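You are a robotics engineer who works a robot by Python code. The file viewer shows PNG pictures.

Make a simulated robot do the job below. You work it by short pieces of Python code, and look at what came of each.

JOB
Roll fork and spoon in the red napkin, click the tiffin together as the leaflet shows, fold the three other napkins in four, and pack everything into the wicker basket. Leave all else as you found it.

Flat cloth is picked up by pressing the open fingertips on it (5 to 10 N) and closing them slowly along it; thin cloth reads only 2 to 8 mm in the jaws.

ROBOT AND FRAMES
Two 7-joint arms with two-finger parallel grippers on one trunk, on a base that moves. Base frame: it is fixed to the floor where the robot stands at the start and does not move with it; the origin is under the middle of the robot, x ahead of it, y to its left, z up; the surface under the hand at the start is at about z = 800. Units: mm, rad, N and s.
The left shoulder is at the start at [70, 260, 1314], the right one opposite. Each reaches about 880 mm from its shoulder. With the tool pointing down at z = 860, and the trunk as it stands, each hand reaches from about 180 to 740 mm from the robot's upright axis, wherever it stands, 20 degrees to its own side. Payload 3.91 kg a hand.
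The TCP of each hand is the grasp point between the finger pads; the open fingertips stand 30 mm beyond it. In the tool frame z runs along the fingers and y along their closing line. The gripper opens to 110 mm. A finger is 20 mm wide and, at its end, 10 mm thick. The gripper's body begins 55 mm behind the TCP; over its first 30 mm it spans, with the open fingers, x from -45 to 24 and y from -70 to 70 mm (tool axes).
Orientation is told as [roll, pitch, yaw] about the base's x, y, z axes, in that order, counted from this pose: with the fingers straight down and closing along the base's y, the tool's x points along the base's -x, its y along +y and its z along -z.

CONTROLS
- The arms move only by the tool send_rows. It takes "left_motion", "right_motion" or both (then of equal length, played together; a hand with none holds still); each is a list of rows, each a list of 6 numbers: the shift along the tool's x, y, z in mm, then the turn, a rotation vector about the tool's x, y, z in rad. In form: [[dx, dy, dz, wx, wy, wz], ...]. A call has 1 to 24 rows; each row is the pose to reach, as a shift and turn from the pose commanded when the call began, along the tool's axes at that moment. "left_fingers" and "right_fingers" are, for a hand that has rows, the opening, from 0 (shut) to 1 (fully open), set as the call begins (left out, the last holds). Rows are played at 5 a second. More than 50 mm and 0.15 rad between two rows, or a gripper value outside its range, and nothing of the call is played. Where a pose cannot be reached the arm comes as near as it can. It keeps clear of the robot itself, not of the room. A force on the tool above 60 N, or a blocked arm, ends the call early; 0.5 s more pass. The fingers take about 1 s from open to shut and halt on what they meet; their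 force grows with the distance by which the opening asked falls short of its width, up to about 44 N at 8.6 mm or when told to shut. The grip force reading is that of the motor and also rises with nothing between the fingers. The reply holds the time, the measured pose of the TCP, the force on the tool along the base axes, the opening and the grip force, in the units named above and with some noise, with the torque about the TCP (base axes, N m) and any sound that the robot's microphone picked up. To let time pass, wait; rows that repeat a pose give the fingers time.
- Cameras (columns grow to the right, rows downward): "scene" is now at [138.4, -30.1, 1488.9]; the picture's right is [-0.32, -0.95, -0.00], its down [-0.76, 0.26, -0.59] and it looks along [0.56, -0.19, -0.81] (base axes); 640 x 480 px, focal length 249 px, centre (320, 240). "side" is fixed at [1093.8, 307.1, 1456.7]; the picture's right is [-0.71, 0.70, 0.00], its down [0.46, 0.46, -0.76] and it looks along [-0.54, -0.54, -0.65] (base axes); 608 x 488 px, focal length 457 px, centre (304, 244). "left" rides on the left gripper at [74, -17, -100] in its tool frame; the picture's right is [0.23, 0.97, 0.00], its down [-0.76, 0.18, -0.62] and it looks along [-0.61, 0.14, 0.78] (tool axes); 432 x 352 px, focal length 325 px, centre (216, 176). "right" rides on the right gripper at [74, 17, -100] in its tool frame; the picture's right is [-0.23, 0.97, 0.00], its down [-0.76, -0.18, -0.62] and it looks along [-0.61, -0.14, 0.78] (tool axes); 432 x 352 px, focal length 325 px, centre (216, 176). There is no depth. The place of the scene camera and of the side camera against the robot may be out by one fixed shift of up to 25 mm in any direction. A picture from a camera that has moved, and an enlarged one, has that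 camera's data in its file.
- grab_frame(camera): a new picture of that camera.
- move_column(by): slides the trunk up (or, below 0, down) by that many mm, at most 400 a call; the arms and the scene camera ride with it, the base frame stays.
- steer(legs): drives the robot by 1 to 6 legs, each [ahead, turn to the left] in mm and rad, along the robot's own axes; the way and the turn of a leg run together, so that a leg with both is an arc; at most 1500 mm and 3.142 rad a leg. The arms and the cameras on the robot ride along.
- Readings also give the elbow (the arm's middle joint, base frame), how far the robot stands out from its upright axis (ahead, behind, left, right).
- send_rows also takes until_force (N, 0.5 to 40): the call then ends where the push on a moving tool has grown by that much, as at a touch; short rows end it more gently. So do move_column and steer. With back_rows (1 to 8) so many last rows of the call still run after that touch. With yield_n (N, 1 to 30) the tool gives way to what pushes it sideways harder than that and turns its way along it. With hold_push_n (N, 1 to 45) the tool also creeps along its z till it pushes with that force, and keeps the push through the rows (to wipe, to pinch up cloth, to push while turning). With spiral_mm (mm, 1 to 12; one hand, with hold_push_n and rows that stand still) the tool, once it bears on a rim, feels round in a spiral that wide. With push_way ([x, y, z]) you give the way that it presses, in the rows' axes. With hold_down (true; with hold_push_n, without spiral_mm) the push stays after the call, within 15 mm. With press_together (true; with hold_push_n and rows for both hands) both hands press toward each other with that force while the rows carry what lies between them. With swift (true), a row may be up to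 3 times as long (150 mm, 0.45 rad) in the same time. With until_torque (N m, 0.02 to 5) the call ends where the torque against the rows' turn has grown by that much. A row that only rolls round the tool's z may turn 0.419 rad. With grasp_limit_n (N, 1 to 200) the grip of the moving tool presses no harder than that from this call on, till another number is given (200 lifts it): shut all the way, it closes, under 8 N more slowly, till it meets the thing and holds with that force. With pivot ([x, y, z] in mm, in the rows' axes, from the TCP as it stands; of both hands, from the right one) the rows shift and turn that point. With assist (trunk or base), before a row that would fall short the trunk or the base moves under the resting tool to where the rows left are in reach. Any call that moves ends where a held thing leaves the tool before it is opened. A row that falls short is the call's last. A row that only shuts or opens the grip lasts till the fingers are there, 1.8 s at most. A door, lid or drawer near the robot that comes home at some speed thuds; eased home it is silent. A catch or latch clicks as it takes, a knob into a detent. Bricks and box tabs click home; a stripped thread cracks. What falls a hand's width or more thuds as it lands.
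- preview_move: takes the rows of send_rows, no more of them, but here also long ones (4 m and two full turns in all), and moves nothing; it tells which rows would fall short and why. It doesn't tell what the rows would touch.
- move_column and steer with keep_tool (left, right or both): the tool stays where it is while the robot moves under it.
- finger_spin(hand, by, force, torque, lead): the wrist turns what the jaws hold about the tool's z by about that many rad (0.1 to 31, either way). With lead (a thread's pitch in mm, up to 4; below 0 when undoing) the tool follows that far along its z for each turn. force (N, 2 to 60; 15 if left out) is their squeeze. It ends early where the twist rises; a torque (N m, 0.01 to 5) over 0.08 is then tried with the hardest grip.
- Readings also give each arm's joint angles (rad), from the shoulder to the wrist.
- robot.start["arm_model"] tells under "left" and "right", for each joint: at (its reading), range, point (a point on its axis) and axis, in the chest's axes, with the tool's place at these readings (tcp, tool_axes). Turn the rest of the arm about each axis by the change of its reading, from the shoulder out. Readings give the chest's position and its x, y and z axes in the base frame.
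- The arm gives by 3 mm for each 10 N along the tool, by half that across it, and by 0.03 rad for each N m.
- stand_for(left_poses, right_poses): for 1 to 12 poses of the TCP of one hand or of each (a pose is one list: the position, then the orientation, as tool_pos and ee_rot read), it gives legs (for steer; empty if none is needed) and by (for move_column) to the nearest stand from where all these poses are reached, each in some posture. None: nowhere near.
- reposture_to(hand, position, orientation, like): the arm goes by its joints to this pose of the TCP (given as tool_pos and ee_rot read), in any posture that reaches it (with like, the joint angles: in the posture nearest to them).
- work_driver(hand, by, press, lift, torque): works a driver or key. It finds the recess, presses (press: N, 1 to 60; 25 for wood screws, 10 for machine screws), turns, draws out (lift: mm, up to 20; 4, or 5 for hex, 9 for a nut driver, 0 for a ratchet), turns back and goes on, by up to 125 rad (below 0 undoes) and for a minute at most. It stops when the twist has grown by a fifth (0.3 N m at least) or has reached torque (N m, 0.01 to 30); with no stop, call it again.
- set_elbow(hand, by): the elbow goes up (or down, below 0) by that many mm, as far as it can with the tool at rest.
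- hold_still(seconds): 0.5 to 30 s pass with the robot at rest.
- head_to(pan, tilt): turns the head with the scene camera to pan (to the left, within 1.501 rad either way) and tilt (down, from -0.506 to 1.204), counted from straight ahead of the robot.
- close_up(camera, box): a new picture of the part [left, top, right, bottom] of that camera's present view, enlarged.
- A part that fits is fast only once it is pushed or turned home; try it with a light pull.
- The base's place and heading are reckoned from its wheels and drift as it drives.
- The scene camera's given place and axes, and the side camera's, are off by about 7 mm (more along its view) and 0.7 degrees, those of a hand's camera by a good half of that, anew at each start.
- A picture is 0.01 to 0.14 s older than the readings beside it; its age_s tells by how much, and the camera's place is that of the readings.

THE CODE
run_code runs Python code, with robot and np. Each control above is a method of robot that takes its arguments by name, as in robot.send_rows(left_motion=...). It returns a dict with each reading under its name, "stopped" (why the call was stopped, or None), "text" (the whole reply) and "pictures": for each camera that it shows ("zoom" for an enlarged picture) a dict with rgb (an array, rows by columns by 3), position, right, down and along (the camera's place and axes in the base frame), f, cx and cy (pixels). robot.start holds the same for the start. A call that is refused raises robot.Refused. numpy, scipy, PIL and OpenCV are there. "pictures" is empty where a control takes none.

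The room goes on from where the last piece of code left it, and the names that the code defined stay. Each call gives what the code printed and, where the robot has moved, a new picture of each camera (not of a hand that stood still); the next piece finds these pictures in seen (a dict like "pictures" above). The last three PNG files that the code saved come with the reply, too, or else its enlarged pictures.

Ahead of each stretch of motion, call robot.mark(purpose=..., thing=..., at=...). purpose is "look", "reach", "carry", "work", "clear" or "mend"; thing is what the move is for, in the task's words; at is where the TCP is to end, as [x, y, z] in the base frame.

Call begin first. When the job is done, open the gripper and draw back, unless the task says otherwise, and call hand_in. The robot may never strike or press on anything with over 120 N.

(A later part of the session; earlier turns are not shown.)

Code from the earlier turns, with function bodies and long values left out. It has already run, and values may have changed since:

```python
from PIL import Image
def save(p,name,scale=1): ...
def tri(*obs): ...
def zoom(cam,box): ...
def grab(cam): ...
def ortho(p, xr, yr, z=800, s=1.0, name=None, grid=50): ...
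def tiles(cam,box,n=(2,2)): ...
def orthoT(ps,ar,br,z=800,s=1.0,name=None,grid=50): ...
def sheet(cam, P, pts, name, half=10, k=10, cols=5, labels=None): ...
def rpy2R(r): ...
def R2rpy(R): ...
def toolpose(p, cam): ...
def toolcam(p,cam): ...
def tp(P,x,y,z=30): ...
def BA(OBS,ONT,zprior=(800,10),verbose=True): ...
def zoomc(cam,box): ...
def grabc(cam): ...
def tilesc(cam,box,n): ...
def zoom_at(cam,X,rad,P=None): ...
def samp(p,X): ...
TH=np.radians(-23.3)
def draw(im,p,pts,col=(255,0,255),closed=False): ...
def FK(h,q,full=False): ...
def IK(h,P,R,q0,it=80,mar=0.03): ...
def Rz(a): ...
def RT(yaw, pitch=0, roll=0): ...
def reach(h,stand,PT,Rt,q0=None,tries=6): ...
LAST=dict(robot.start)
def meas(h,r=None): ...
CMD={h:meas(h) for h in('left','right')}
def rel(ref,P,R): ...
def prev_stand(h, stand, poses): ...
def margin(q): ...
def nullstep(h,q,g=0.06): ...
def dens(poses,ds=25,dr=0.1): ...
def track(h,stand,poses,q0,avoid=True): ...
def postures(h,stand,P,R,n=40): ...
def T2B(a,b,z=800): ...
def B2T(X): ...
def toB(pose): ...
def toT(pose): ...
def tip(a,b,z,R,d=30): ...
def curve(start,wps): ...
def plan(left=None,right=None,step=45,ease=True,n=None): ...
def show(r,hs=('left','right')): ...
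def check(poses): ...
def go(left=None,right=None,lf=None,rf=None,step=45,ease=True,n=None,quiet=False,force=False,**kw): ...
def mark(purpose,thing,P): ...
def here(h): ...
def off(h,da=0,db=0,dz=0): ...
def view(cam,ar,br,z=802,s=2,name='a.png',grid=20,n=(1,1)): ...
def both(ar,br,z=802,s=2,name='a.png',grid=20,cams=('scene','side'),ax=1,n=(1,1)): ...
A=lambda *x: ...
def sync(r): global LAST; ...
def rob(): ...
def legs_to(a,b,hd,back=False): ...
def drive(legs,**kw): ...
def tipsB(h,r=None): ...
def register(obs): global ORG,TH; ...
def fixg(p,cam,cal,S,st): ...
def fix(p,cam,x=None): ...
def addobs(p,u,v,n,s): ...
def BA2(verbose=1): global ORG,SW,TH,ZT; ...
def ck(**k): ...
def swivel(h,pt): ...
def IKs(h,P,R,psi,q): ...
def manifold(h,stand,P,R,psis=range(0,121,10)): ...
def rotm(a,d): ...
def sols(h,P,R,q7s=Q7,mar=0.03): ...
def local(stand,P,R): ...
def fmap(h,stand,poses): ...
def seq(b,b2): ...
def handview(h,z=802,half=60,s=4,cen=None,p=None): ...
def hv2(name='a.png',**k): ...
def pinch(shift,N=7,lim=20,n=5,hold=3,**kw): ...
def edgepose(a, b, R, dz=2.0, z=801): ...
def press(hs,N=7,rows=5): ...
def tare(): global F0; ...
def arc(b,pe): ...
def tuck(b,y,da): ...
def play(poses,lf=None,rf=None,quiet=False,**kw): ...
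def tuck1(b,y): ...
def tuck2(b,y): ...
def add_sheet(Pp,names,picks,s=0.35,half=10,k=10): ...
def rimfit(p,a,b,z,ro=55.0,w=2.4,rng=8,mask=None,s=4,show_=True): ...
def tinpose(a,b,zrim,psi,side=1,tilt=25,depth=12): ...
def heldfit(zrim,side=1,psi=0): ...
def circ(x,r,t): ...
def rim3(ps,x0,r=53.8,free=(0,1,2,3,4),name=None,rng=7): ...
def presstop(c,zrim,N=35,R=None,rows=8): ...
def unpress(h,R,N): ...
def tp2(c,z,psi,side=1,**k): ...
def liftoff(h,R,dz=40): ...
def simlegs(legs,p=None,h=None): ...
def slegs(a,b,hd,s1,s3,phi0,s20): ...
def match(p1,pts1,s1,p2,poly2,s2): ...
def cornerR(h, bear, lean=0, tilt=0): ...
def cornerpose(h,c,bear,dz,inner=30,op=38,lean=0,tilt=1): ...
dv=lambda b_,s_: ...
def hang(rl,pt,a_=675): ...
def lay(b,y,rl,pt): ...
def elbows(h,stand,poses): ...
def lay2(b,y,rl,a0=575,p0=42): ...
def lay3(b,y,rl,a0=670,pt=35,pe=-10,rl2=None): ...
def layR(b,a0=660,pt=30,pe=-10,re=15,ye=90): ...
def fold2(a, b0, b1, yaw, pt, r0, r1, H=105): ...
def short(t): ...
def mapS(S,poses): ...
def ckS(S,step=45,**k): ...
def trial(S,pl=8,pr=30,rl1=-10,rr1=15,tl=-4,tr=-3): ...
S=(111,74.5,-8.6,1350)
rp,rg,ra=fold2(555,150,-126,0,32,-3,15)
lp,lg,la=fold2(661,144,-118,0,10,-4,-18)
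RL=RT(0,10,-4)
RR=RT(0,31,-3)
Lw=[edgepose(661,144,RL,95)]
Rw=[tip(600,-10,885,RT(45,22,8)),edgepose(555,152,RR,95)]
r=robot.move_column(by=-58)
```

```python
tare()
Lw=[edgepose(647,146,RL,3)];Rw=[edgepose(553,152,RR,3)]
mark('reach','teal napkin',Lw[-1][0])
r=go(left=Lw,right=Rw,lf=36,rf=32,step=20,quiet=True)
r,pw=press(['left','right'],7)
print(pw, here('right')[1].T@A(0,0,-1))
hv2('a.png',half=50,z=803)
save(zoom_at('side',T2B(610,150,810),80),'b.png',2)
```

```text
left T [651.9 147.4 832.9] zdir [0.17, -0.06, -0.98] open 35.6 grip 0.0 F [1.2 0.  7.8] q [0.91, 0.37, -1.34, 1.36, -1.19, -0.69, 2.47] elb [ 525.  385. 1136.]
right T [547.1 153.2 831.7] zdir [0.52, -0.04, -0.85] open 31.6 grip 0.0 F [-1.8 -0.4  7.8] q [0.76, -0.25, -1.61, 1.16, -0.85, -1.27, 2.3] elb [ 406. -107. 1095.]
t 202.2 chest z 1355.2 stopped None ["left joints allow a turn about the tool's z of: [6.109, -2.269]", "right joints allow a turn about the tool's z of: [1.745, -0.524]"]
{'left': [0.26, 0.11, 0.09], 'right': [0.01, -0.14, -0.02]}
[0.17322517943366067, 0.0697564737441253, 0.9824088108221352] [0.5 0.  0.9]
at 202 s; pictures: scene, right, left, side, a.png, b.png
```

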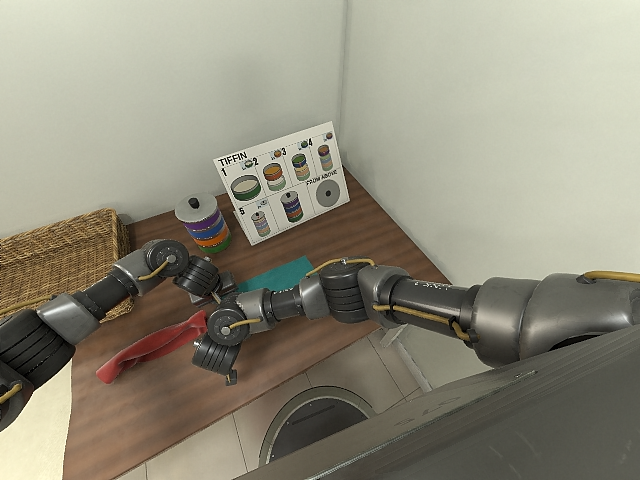

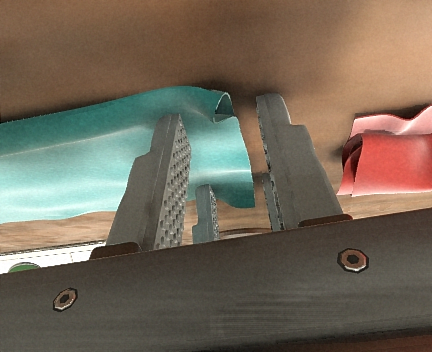

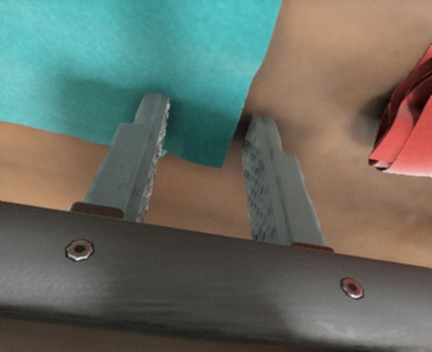

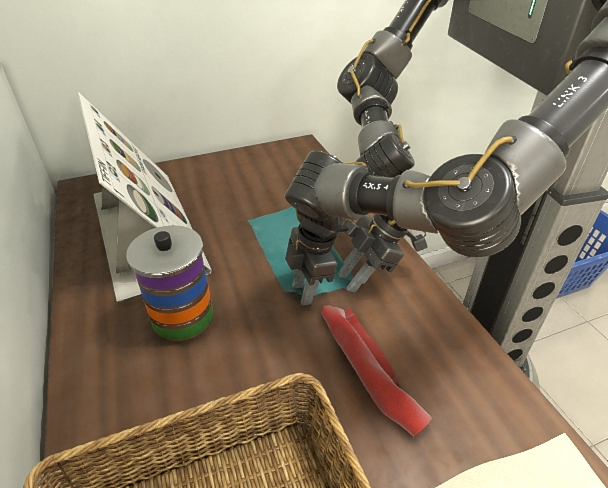

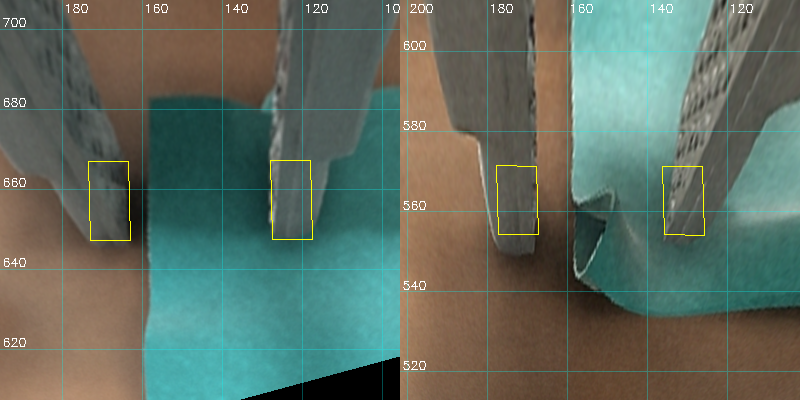

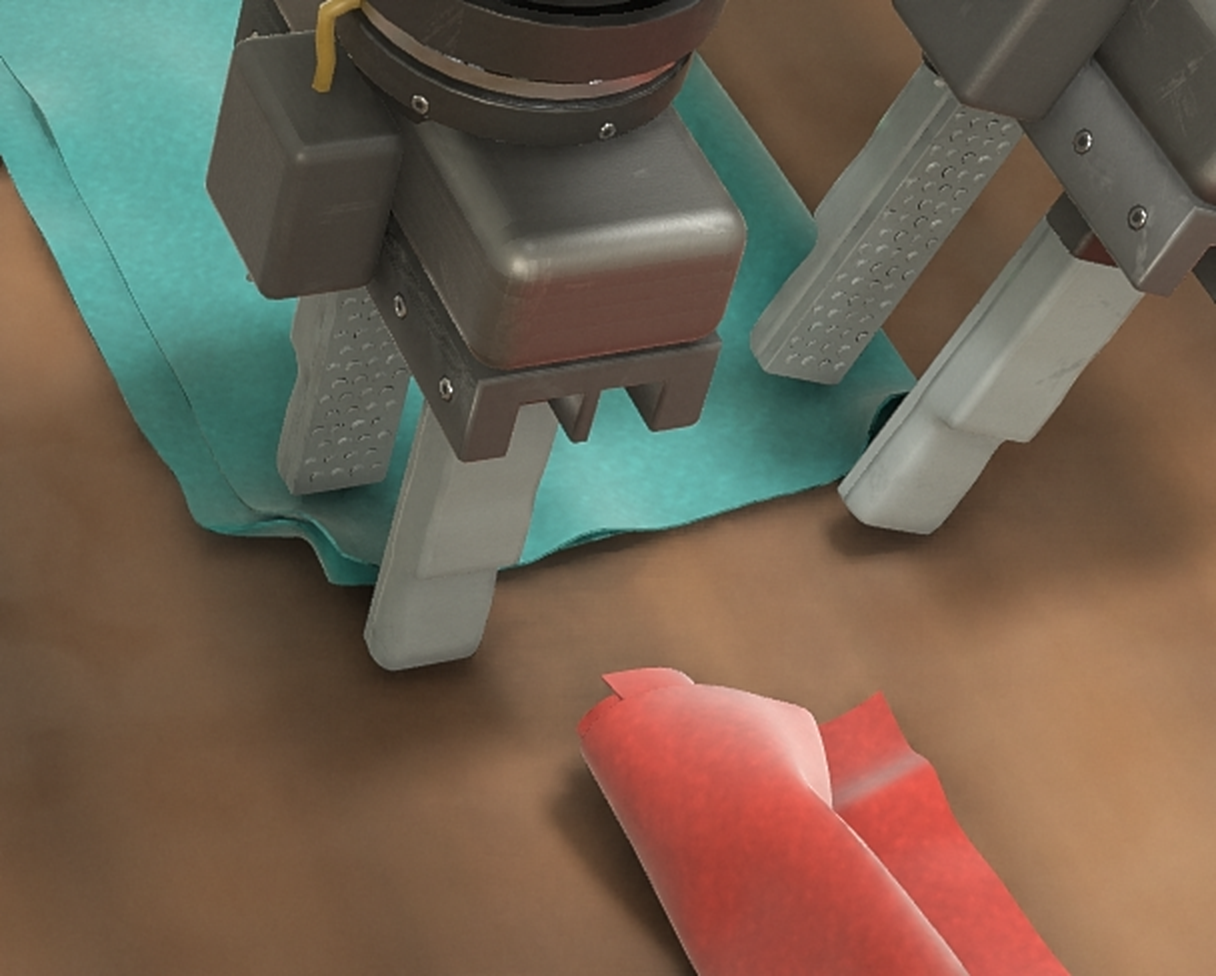

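```python
mark('work','teal napkin',off('left',0,-16)[0])
pw2=[float(x) for x in RT(0,20,-3.5).T@A(0,0,-1)]
r=pinch({'left':(0,-16),'right':(0,-14)},7,lim=20,n=10,hold=3,push_way=pw2)
save(zoom_at('side',T2B(610,140,810),80),'b.png',2)
Image.fromarray(np.hstack([zoomc('left',[140,40,300,170])['rgb'],zoomc('right',[140,40,300,170])['rgb']])).resize((1728,704)).save('a.png')
```

```text
left T [650.6 131.9 832.7] zdir [0.17, -0.07, -0.98] open 2.8 grip 22.6 F [-1.4  1.2  7.8] q [0.91, 0.34, -1.34, 1.34, -1.19, -0.7, 2.47] elb [ 526.  373. 1134.]
right T [547.5 140.5 832.8] zdir [0.52, -0.04, -0.85] open 2.4 grip 22.4 F [-0.9  1.1  6.8] q [0.76, -0.21, -1.6, 1.21, -0.87, -1.29, 2.3] elb [ 407. -121. 1092.]
t 205.2 chest z 1355.1 stopped None ["left joints allow a turn about the tool's z of: [6.109, -2.269]", "right joints allow a turn about the tool's z of: [1.92, -1.047]"]
at 205 s; pictures: scene, right, left, side, b.png, a.png
```

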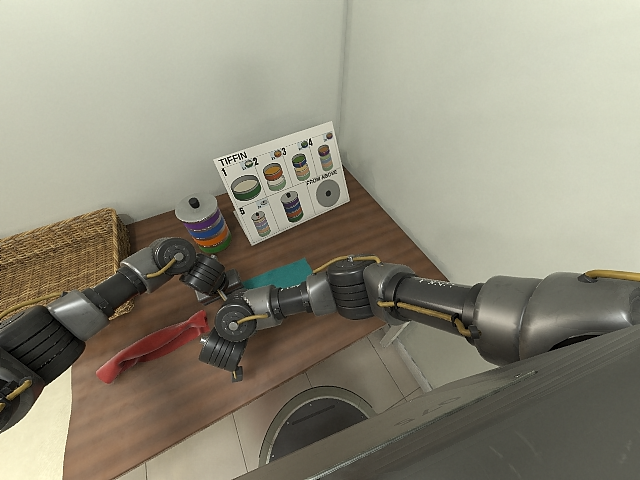

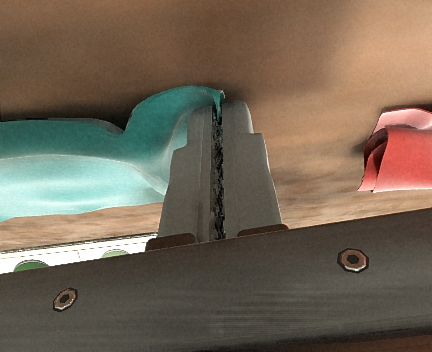

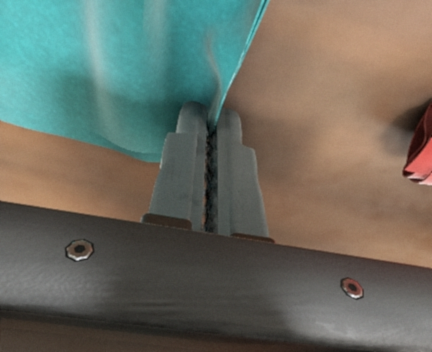

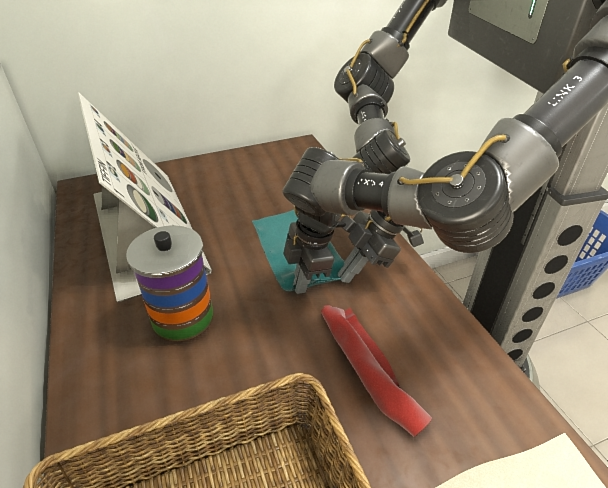

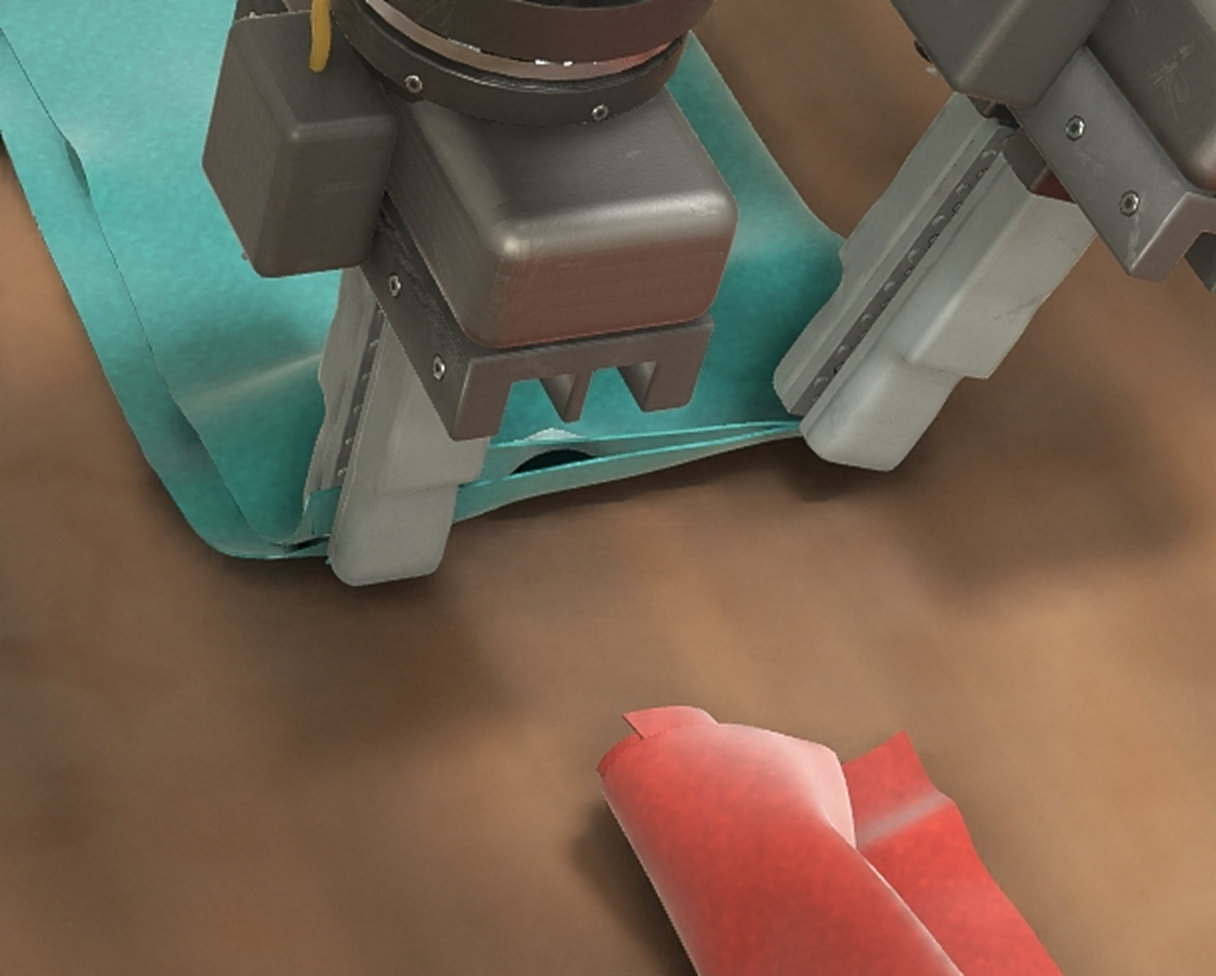

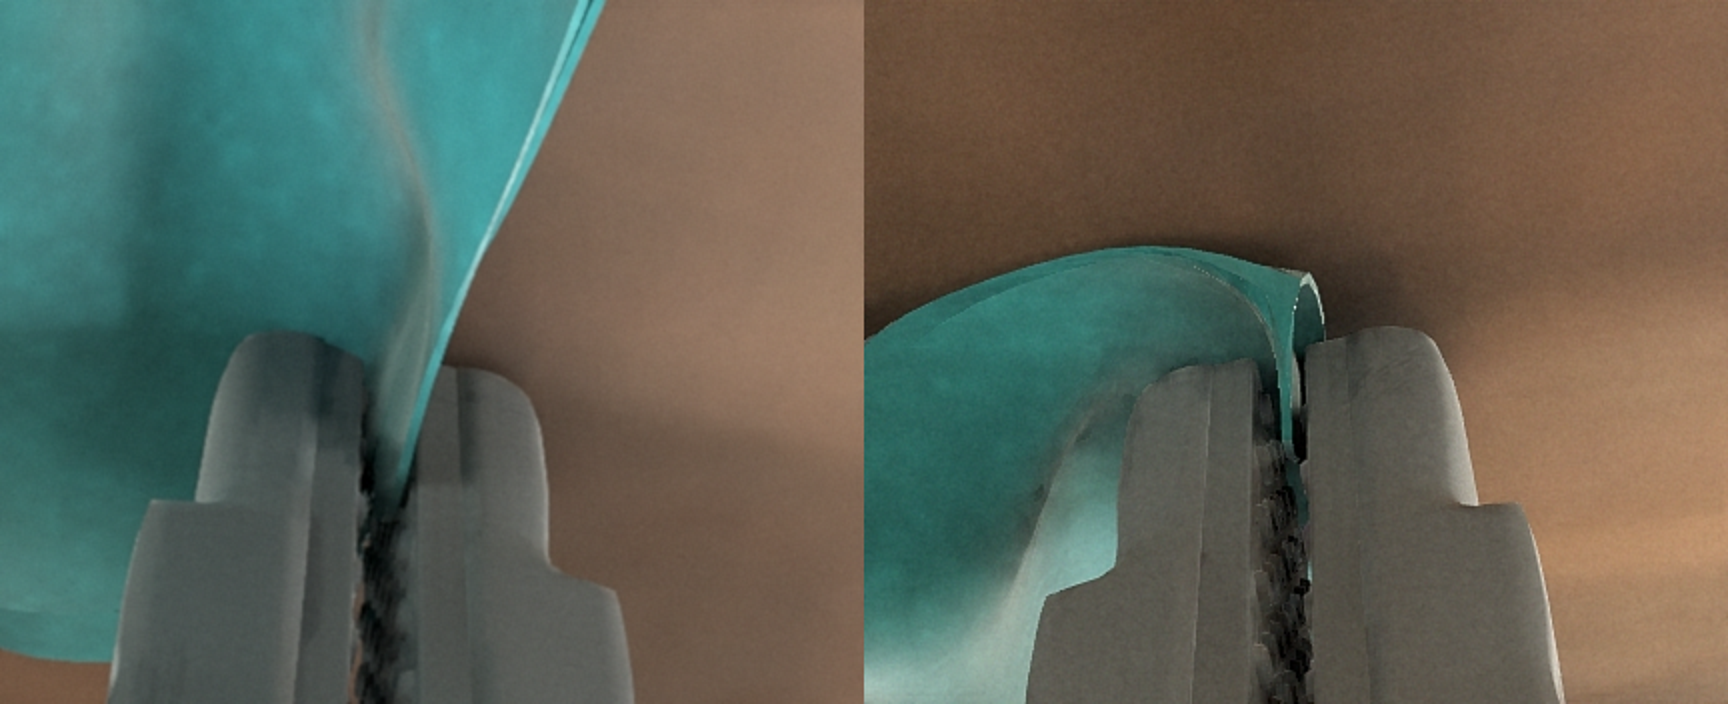

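```python
for h,R in(('left',RL),('right',RR)): CMD[h]=(meas(h)[0],Rz(TH)@R)
def arc2(a,b0,b1,pt,r0,r1,fs,H=100):
    return [edgepose(a,b0+(b1-b0)*f,RT(0,pt,r0+(r1-r0)*f),z) for f,z in fs]
fs=((.05,30),(.26,85),(.52,100),(.76,68),(1,13))
la=arc2(646,130,-108,10,-4,-14,fs);ra=arc2(553,139,-118,31,-3,4,fs)
print(short(check(plan(left=la,right=ra,step=26))))
mark('work','teal napkin',la[-2][0])
r=go(left=la[:-1],right=ra[:-1],step=26)
both((480,740),(-200,120),s=2.5,name='a.png')
save(zoom_at('side',T2B(610,-50,830),130),'b.png',2)
```

```text
OK
OFF left [-2.9 -6.6 -0.5]
OFF right [ 0.4  5.2 -1.2]
left T [650.8 -51.8 899.1] zdir [0.18, -0.12, -0.98] open 2.8 grip 22.4 F [  2.8 -26.4  -0.9] q [1.08, -0.09, -1.38, 1.01, -1.25, -0.65, 2.74] elb [ 541.  209. 1183.]
right T [544.3 -52.6 898.6] zdir [0.54, -0.02, -0.84] open 1.8 grip 19.0 F [-3.3 26.3  0.9] q [0.37, 0.22, -0.84, 1.88, -1.08, -1.52, 1.78] elb [ 287. -276. 1014.]
t 207.9 chest z 1354.6 stopped None ["left joints allow a turn about the tool's z of: [6.283, -1.396]", "right joints allow a turn about the tool's z of: [3.84, -6.283]"]
at 208 s; pictures: scene, right, left, side, a.png, b.png
```

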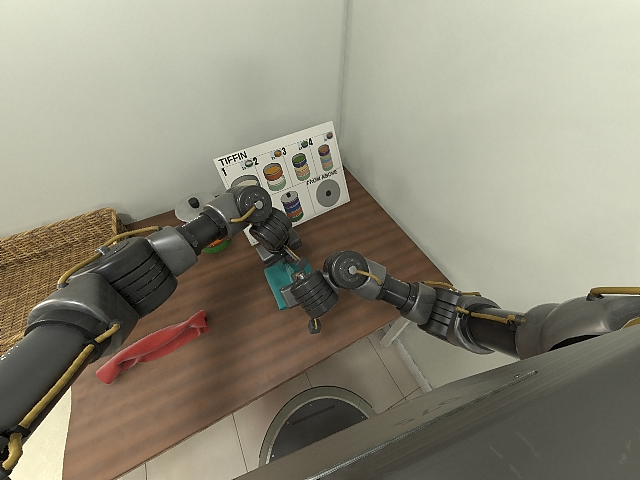

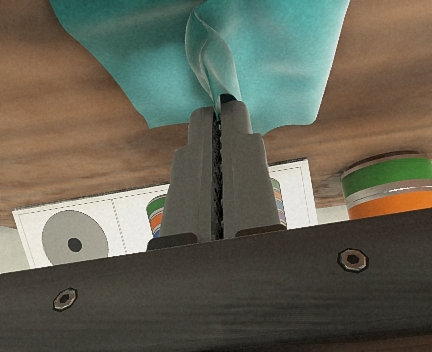

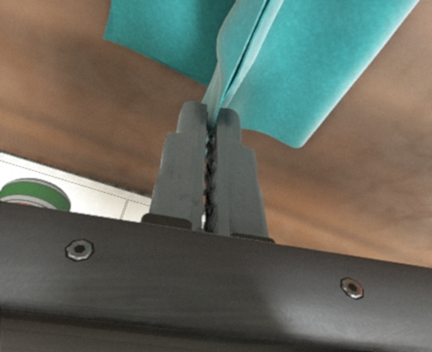

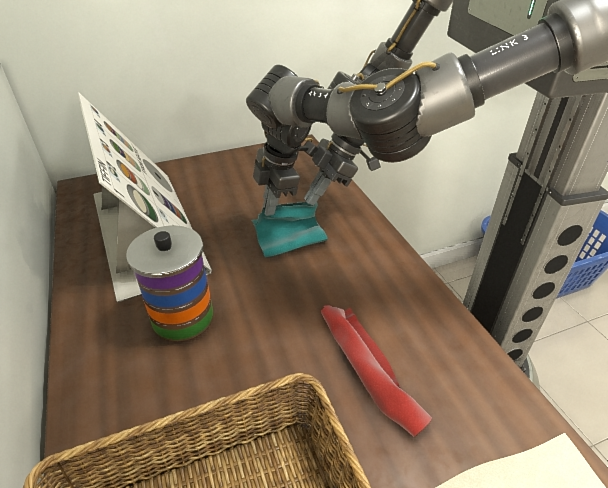

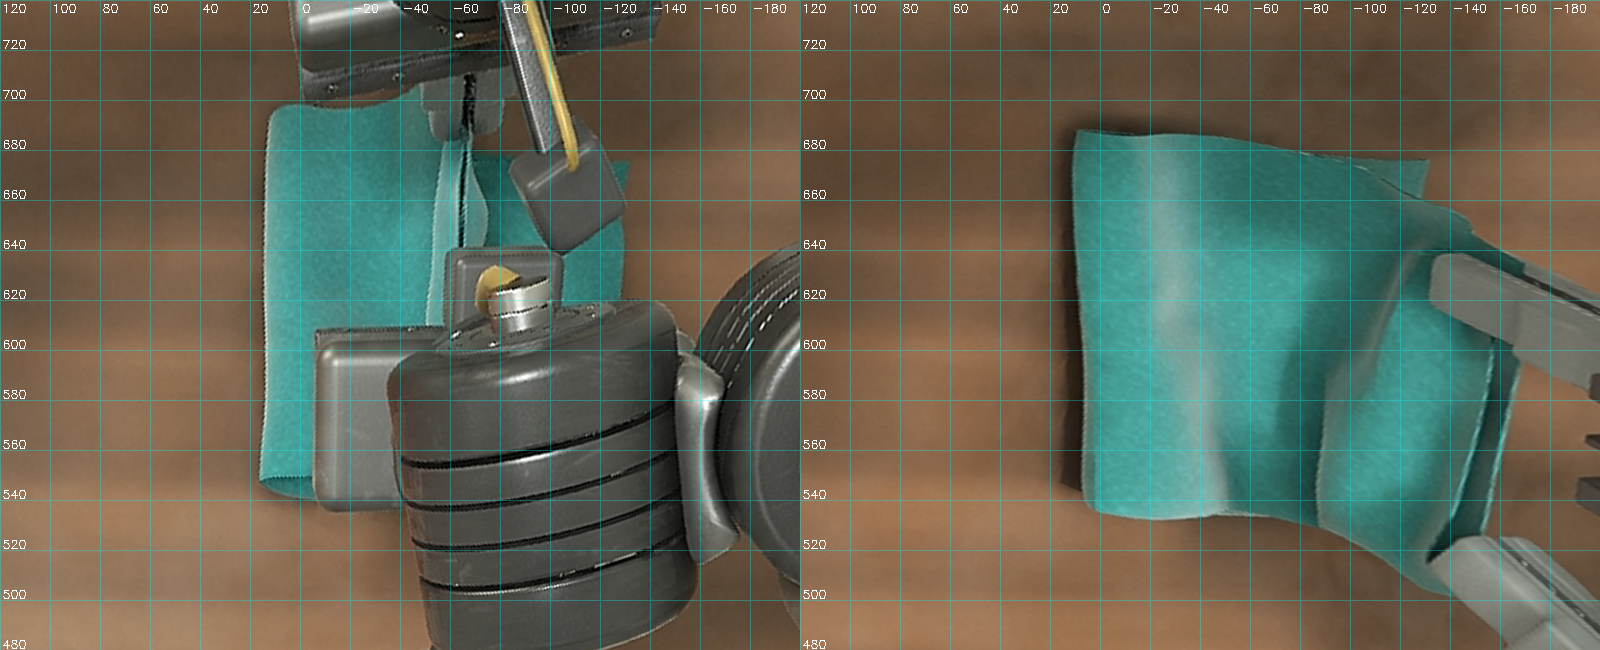

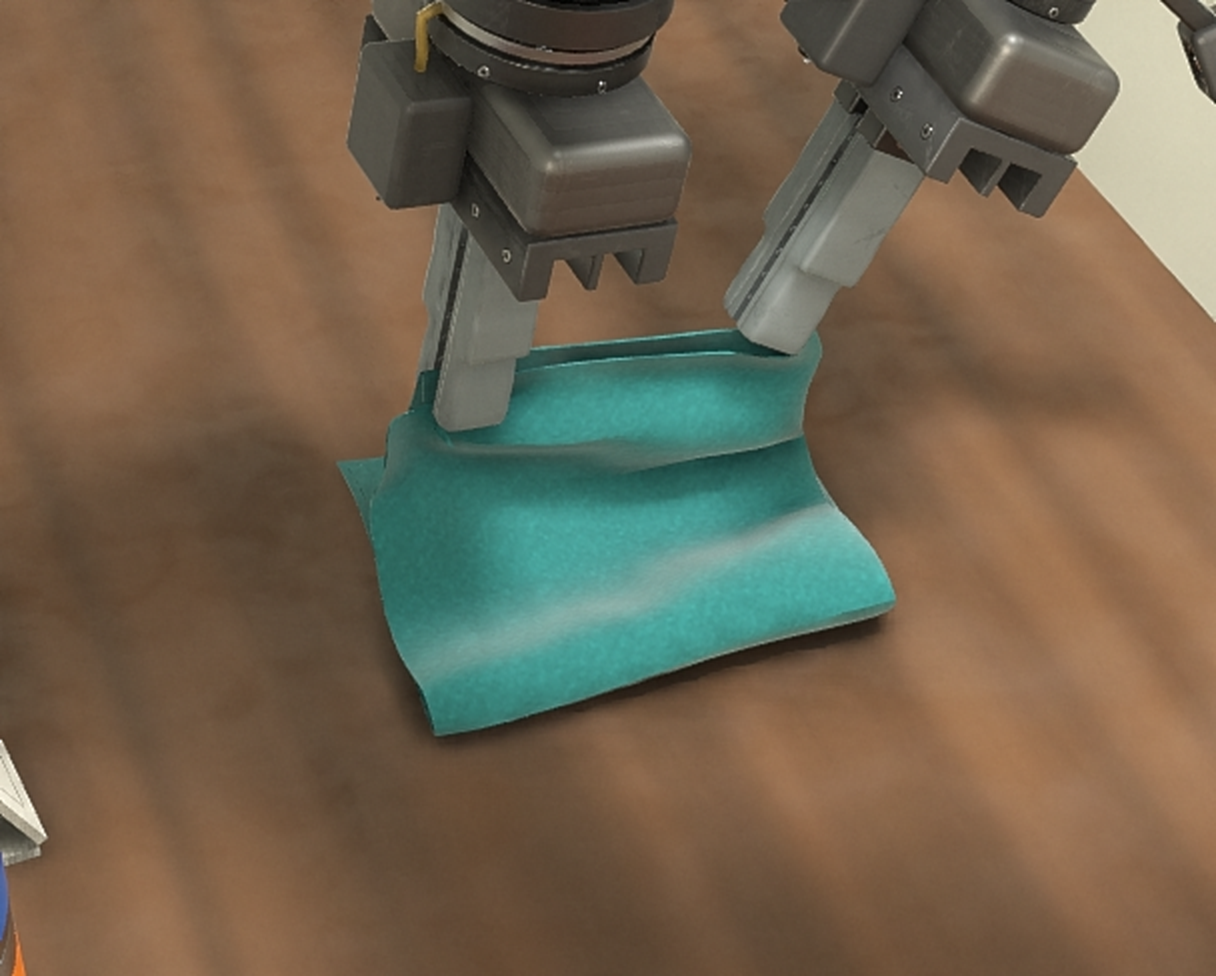

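```python
print({h:(Rz(-TH)@np.array(LAST[h+'_ft_torque'])).round(2).tolist() for h in CMD})
def boxpts(c,half,Rb=np.eye(3),n=4):
    g=np.linspace(-1,1,n);P_=np.array([(x,y,z) for x in g for y in g for z in g if max(abs(x),abs(y),abs(z))==1])*half
    return P_@Rb.T+c
def handpts(h):
    s=-1 if h=='left' else 1
    al=A(-.61,-.14*s,.78);al/=np.linalg.norm(al);rt=A(-.23*s,.97,0);rt-=al*(rt@al);rt/=np.linalg.norm(rt);Rb=np.c_[rt,np.cross(al,rt),al]
    cyl=np.array([(36*np.cos(t),36*np.sin(t),z) for t in np.linspace(0,6.28,16) for z in np.linspace(-100,-200,8)])
    return np.vstack([boxpts(A(74,17*s,-100)-14*al,A(15,15,14),Rb),boxpts(A(0,0,-80),A(25,70,25),n=9),boxpts(A(-35,0,-88),A(11,23,27),n=7),cyl,boxpts(A(0,0,-12),A(10,14,42),n=6)])
HP={h:handpts(h) for h in CMD}
from scipy.spatial import cKDTree
def gap(l,r): return round(float(cKDTree(HP['left']@l[1].T+l[0]).query(HP['right']@r[1].T+r[0])[0].min()),1)
print('now',gap(meas('left'),meas('right')))
CMD['left']=toB(la[-2]);CMD['right']=toB(ra[-2])
Lw=[edgepose(646,-57,RT(0,8,-5),66),edgepose(643,-84,RT(0,3,-10),44),edgepose(641,-110,RT(0,3,-22),13)]
Rw=[edgepose(552,-54,RT(0,34,-3),66),edgepose(549,-84,RT(0,42,-3),44),edgepose(546,-112,RT(0,42,2),11)]
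ps=plan(left=Lw,right=Rw,step=22);print(short(check(ps)),[gap(l,r) for l,r in zip(ps['left'],ps['right'])])
p,hd=rob();elbows('right',(p[0],p[1],hd,p[2]),Rw)
hv2('a.png',half=80,z=803,s=3,cen=(600,-90))
```

```text
{'left': [2.56, 0.44, 3.12], 'right': [-2.54, -0.64, -0.31]}
now 0.9
OK [0.8, 0.9, 7.0, 17.0, 23.0, 24.3, 29.9, 33.5]
[544. -52. 897.] elbow b range (np.float64(-322.0), np.float64(-51.0))
[536. -82. 874.] elbow b range (np.float64(-365.0), np.float64(-73.0))
[ 533. -113.  841.] elbow b range (np.float64(-392.0), np.float64(-52.0))
at 208 s; pictures: scene, side, a.png
```

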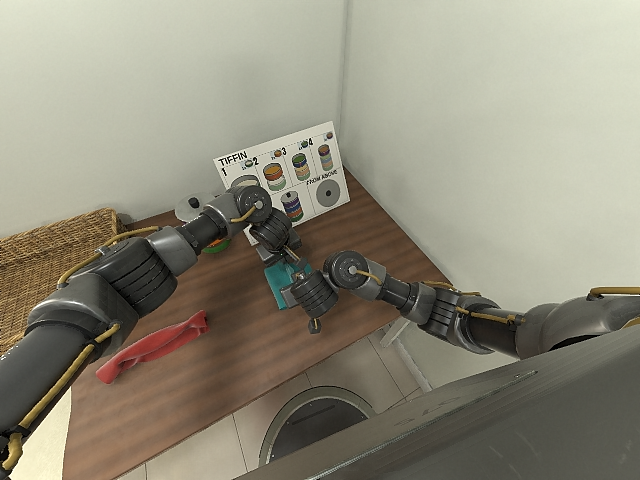

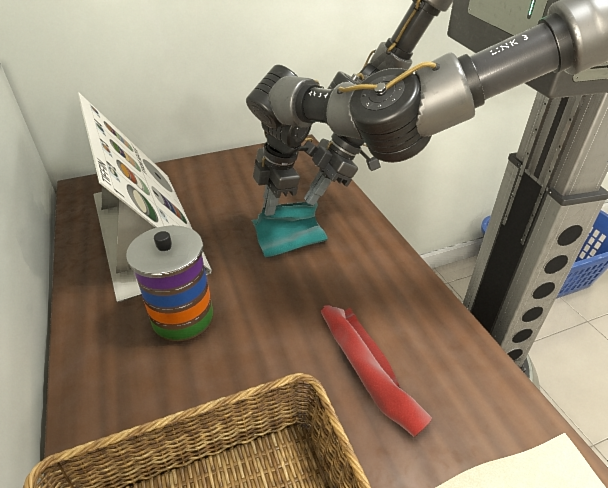

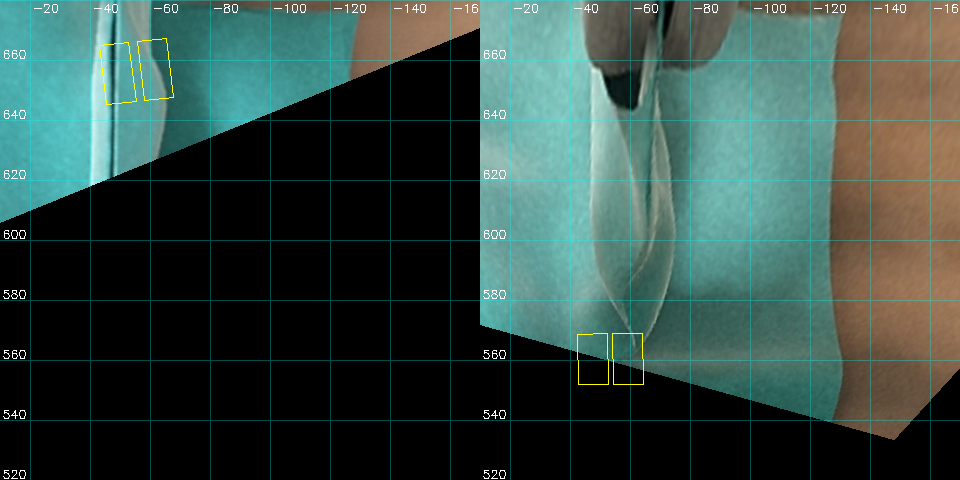

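```python
Lw=[edgepose(646,-61,RT(0,7,-4),66),edgepose(643,-86,RT(0,2,-8),46),edgepose(641,-110,RT(0,3,-22),13)]
Rw=[edgepose(552,-53,RT(0,35,-3),66),edgepose(549,-80,RT(0,43,-3),46),edgepose(546,-112,RT(0,42,2),11)]
ps=plan(left=Lw,right=Rw,step=22);print(short(check(ps)),[gap(l,r) for l,r in zip(ps['left'],ps['right'])])
mark('mend','teal napkin',Lw[1][0])
r=go(left=Lw[:2],right=Rw[:2],step=22)
if np.linalg.norm(r['left_contact_force'])<5:
    mark('work','teal napkin',Lw[2][0]);r=go(left=Lw[2:],right=Rw[2:],step=25)
both((480,740),(-200,120),s=2.5,name='a.png')
save(zoom_at('side',T2B(610,-60,820),110),'b.png',2)
hv2('c.png',half=60,z=806)
```

```text
OK [1.3, 1.6, 6.9, 16.2, 23.9, 25.7, 25.7, 30.0, 33.5]
OFF right [ 0.4 -3.6 -2.2]
left T [651.9 -83.  874.4] zdir [0.03, -0.14, -0.99] open 2.8 grip 23.2 F [-2.9 -0.2 -0.1] q [1.1, -0.27, -1.4, 0.55, -1.17, -0.4, 2.38] elb [ 519.  145. 1199.]
right T [537.7 -81.6 873.5] zdir [0.69, -0.03, -0.72] open 1.8 grip 18.5 F [ 2.4 -0.2 -0.1] q [1.04, 0.34, -2.02, 1.91, -0.51, -1.4, 2.36] elb [ 434. -339. 1159.]
t 209.5 chest z 1354.7 stopped None ["left joints allow a turn about the tool's z of: [6.283, -1.396]", "right joints allow a turn about the tool's z of: [3.491, -6.283]"]
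left T [649.5 -97.7 842.2] zdir [0.05, -0.38, -0.93] open 2.8 grip 23.1 F [-4.7 -0.3  0.4] q [0.99, -0.13, -1.38, 0.74, -0.92, -0.33, 2.3] elb [ 519.  196. 1155.]
right T [ 534.9 -113.1  841.6] zdir [0.67, 0.02, -0.74] open 1.8 grip 19.2 F [4.  0.6 0.7] q [1.23, 0.26, -2.47, 1.87, -0.08, -1.24, 2.44] elb [ 467. -323. 1207.]
t 211.1 chest z 1354.3 stopped None ["left joints allow a turn about the tool's z of: [6.283, -1.571]", "right joints allow a turn about the tool's z of: [3.142, -5.76]"]
at 211 s; pictures: scene, right, left, side, a.png, b.png, c.png
```

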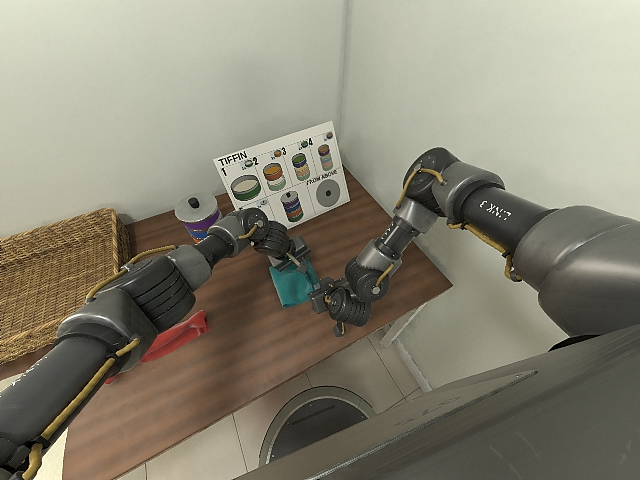

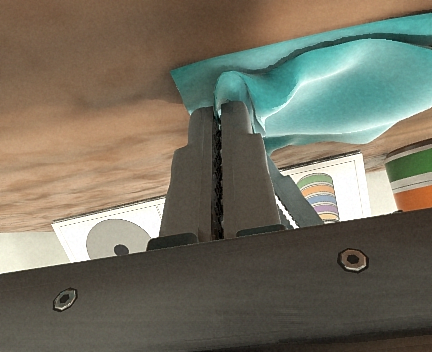

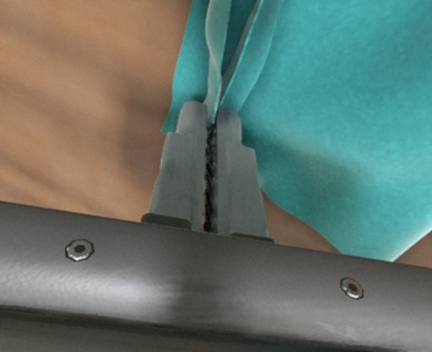

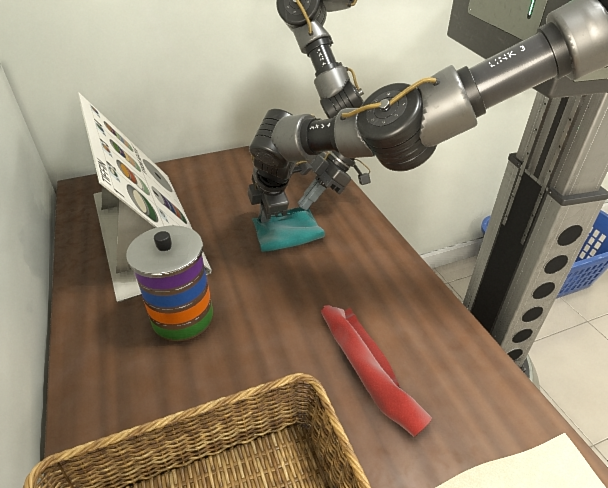

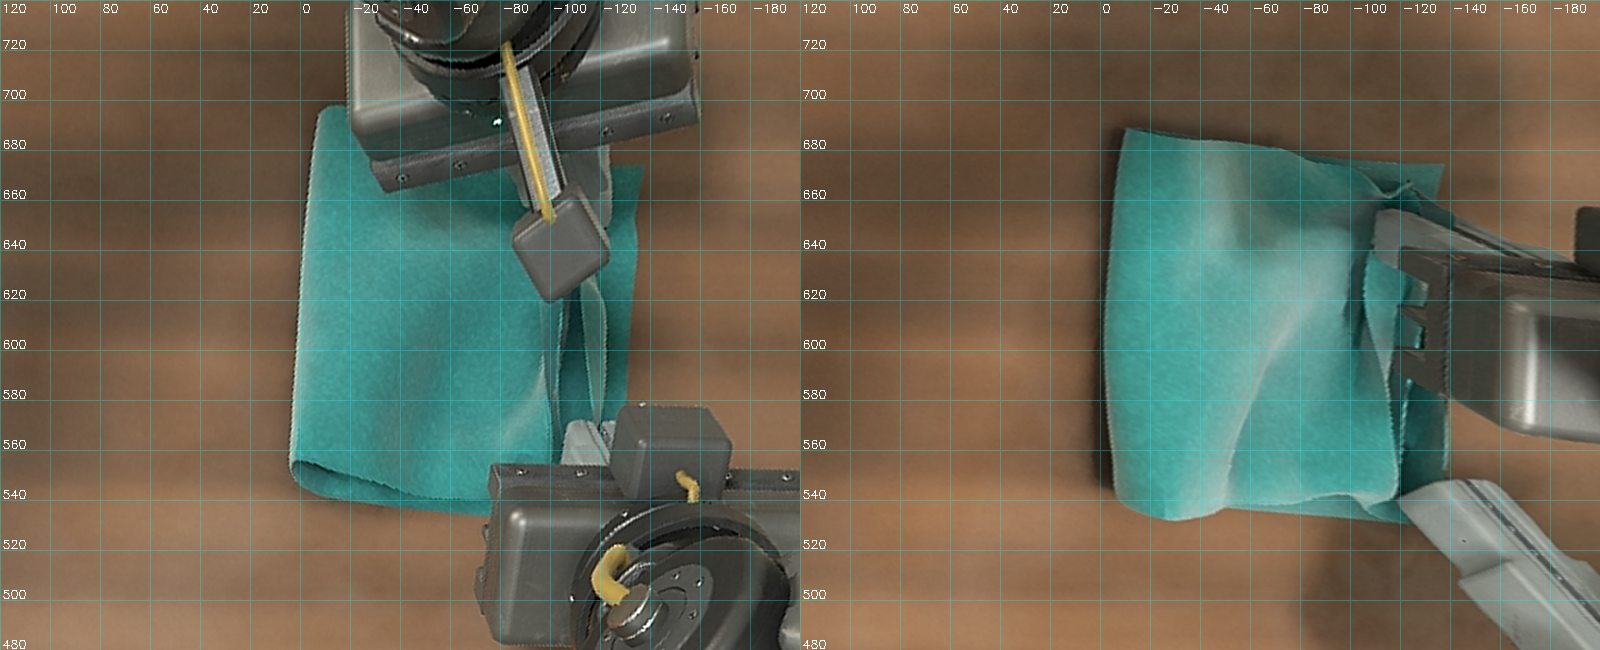

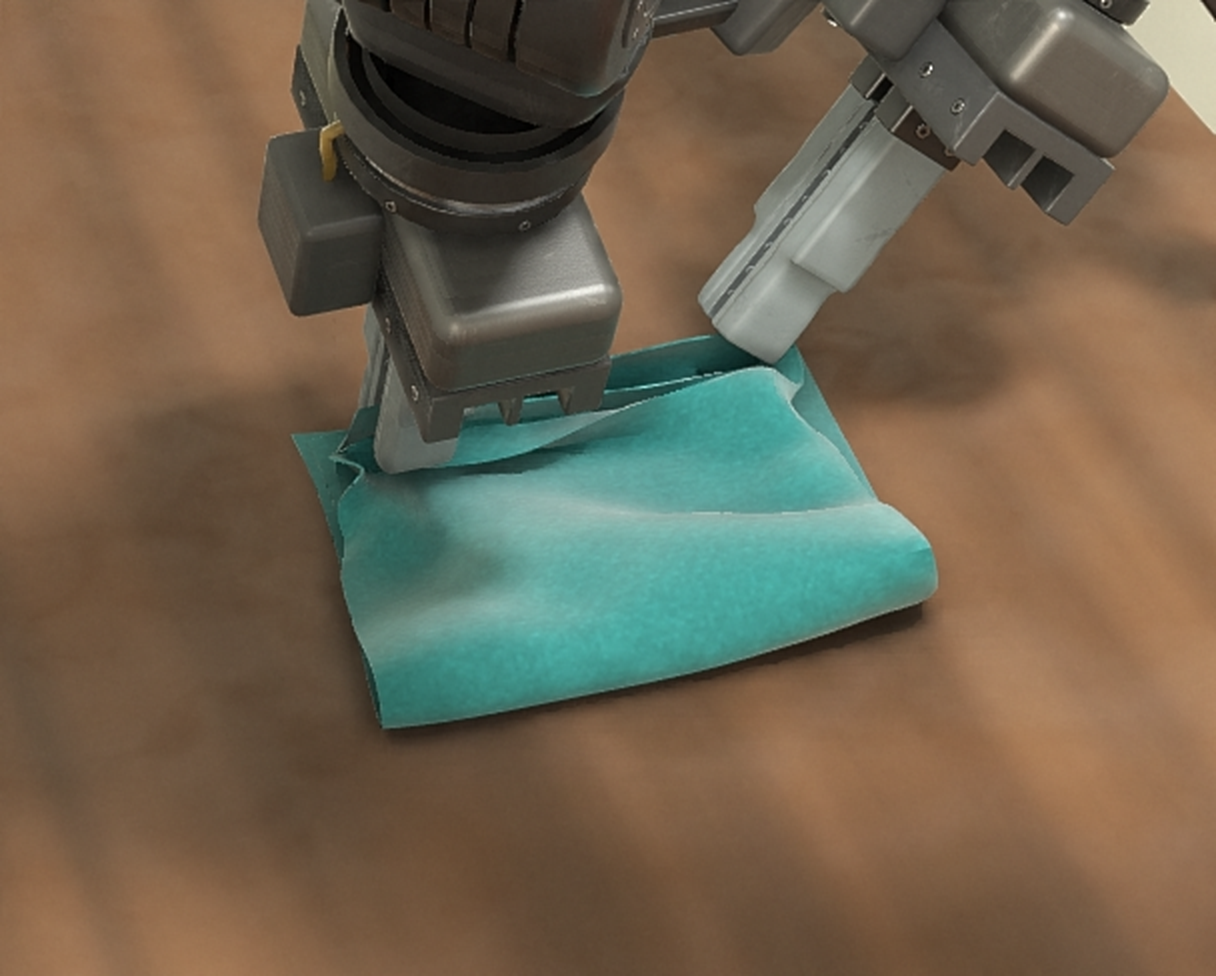

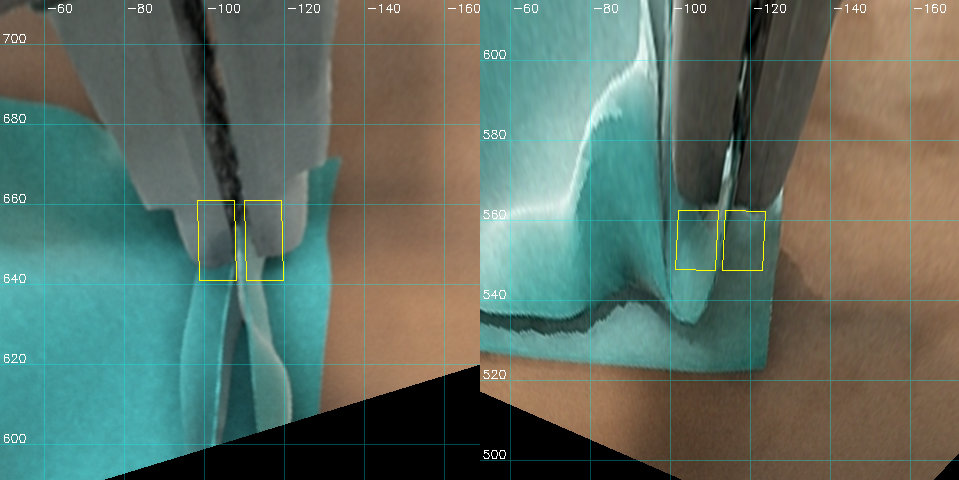

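```python
def release(W,lf=22,rf=22,n1=3,n2=4,run=True,**kw):
    ps=plan(**{h:w[:1] for h,w in W.items()},n=n1);c0=dict(CMD)
    for h in W: CMD[h]=ps[h][-1]
    p2=plan(**{h:w[1:] for h,w in W.items()},n=n2);CMD.update(c0)
    for h in ps: ps[h]+=p2[h]
    t=short(check(ps));print(t,[gap(l,r) for l,r in zip(ps['left'],ps['right'])] if len(ps)==2 else '')
    if run and t=='OK': return play(ps,lf=lf if 'left' in W else None,rf=rf if 'right' in W else None,grasp_limit_n=200,**kw)
W=dict(left=[edgepose(640,-119,RT(0,3,-23),13),edgepose(641,-130,RT(0,4,-27),20),edgepose(650,-120,RT(0,5,-27),65)],
       right=[edgepose(546,-121,RT(0,42,2),11),edgepose(545,-133,RT(0,42,2),18),edgepose(535,-140,RT(0,42,0),65)])
mark('clear','teal napkin',W['left'][-1][0])
r=release(W)
both((480,740),(-200,120),s=2.5,name='a.png')
save(zoom_at('side',T2B(610,-60,820),110),'b.png',2)
```

```text
OK [32.8, 33.1, 33.4, 34.4, 38.8, 45.7, 51.7]
left T [ 658.6 -105.2  893.1] zdir [0.08, -0.45, -0.89] open 21.6 grip 0.1 F [-0.3 -0.3  0.4] q [1.02, -0.04, -1.34, 0.96, -0.94, -0.37, 2.41] elb [ 535.  226. 1164.]
right T [ 519.8 -139.1  892.9] zdir [0.67, -0.0, -0.75] open 21.8 grip 0.1 F [-0.4  0.1 -0.5] q [1.18, 0.5, -2.24, 2.06, -0.11, -1.33, 2.14] elb [ 426. -397. 1205.]
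t 213.5 chest z 1355.0 stopped None ["left joints allow a turn about the tool's z of: [6.283, -1.396]", "right joints allow a turn about the tool's z of: [3.491, -6.283]"]
at 214 s; pictures: scene, right, left, side, a.png, b.png
```

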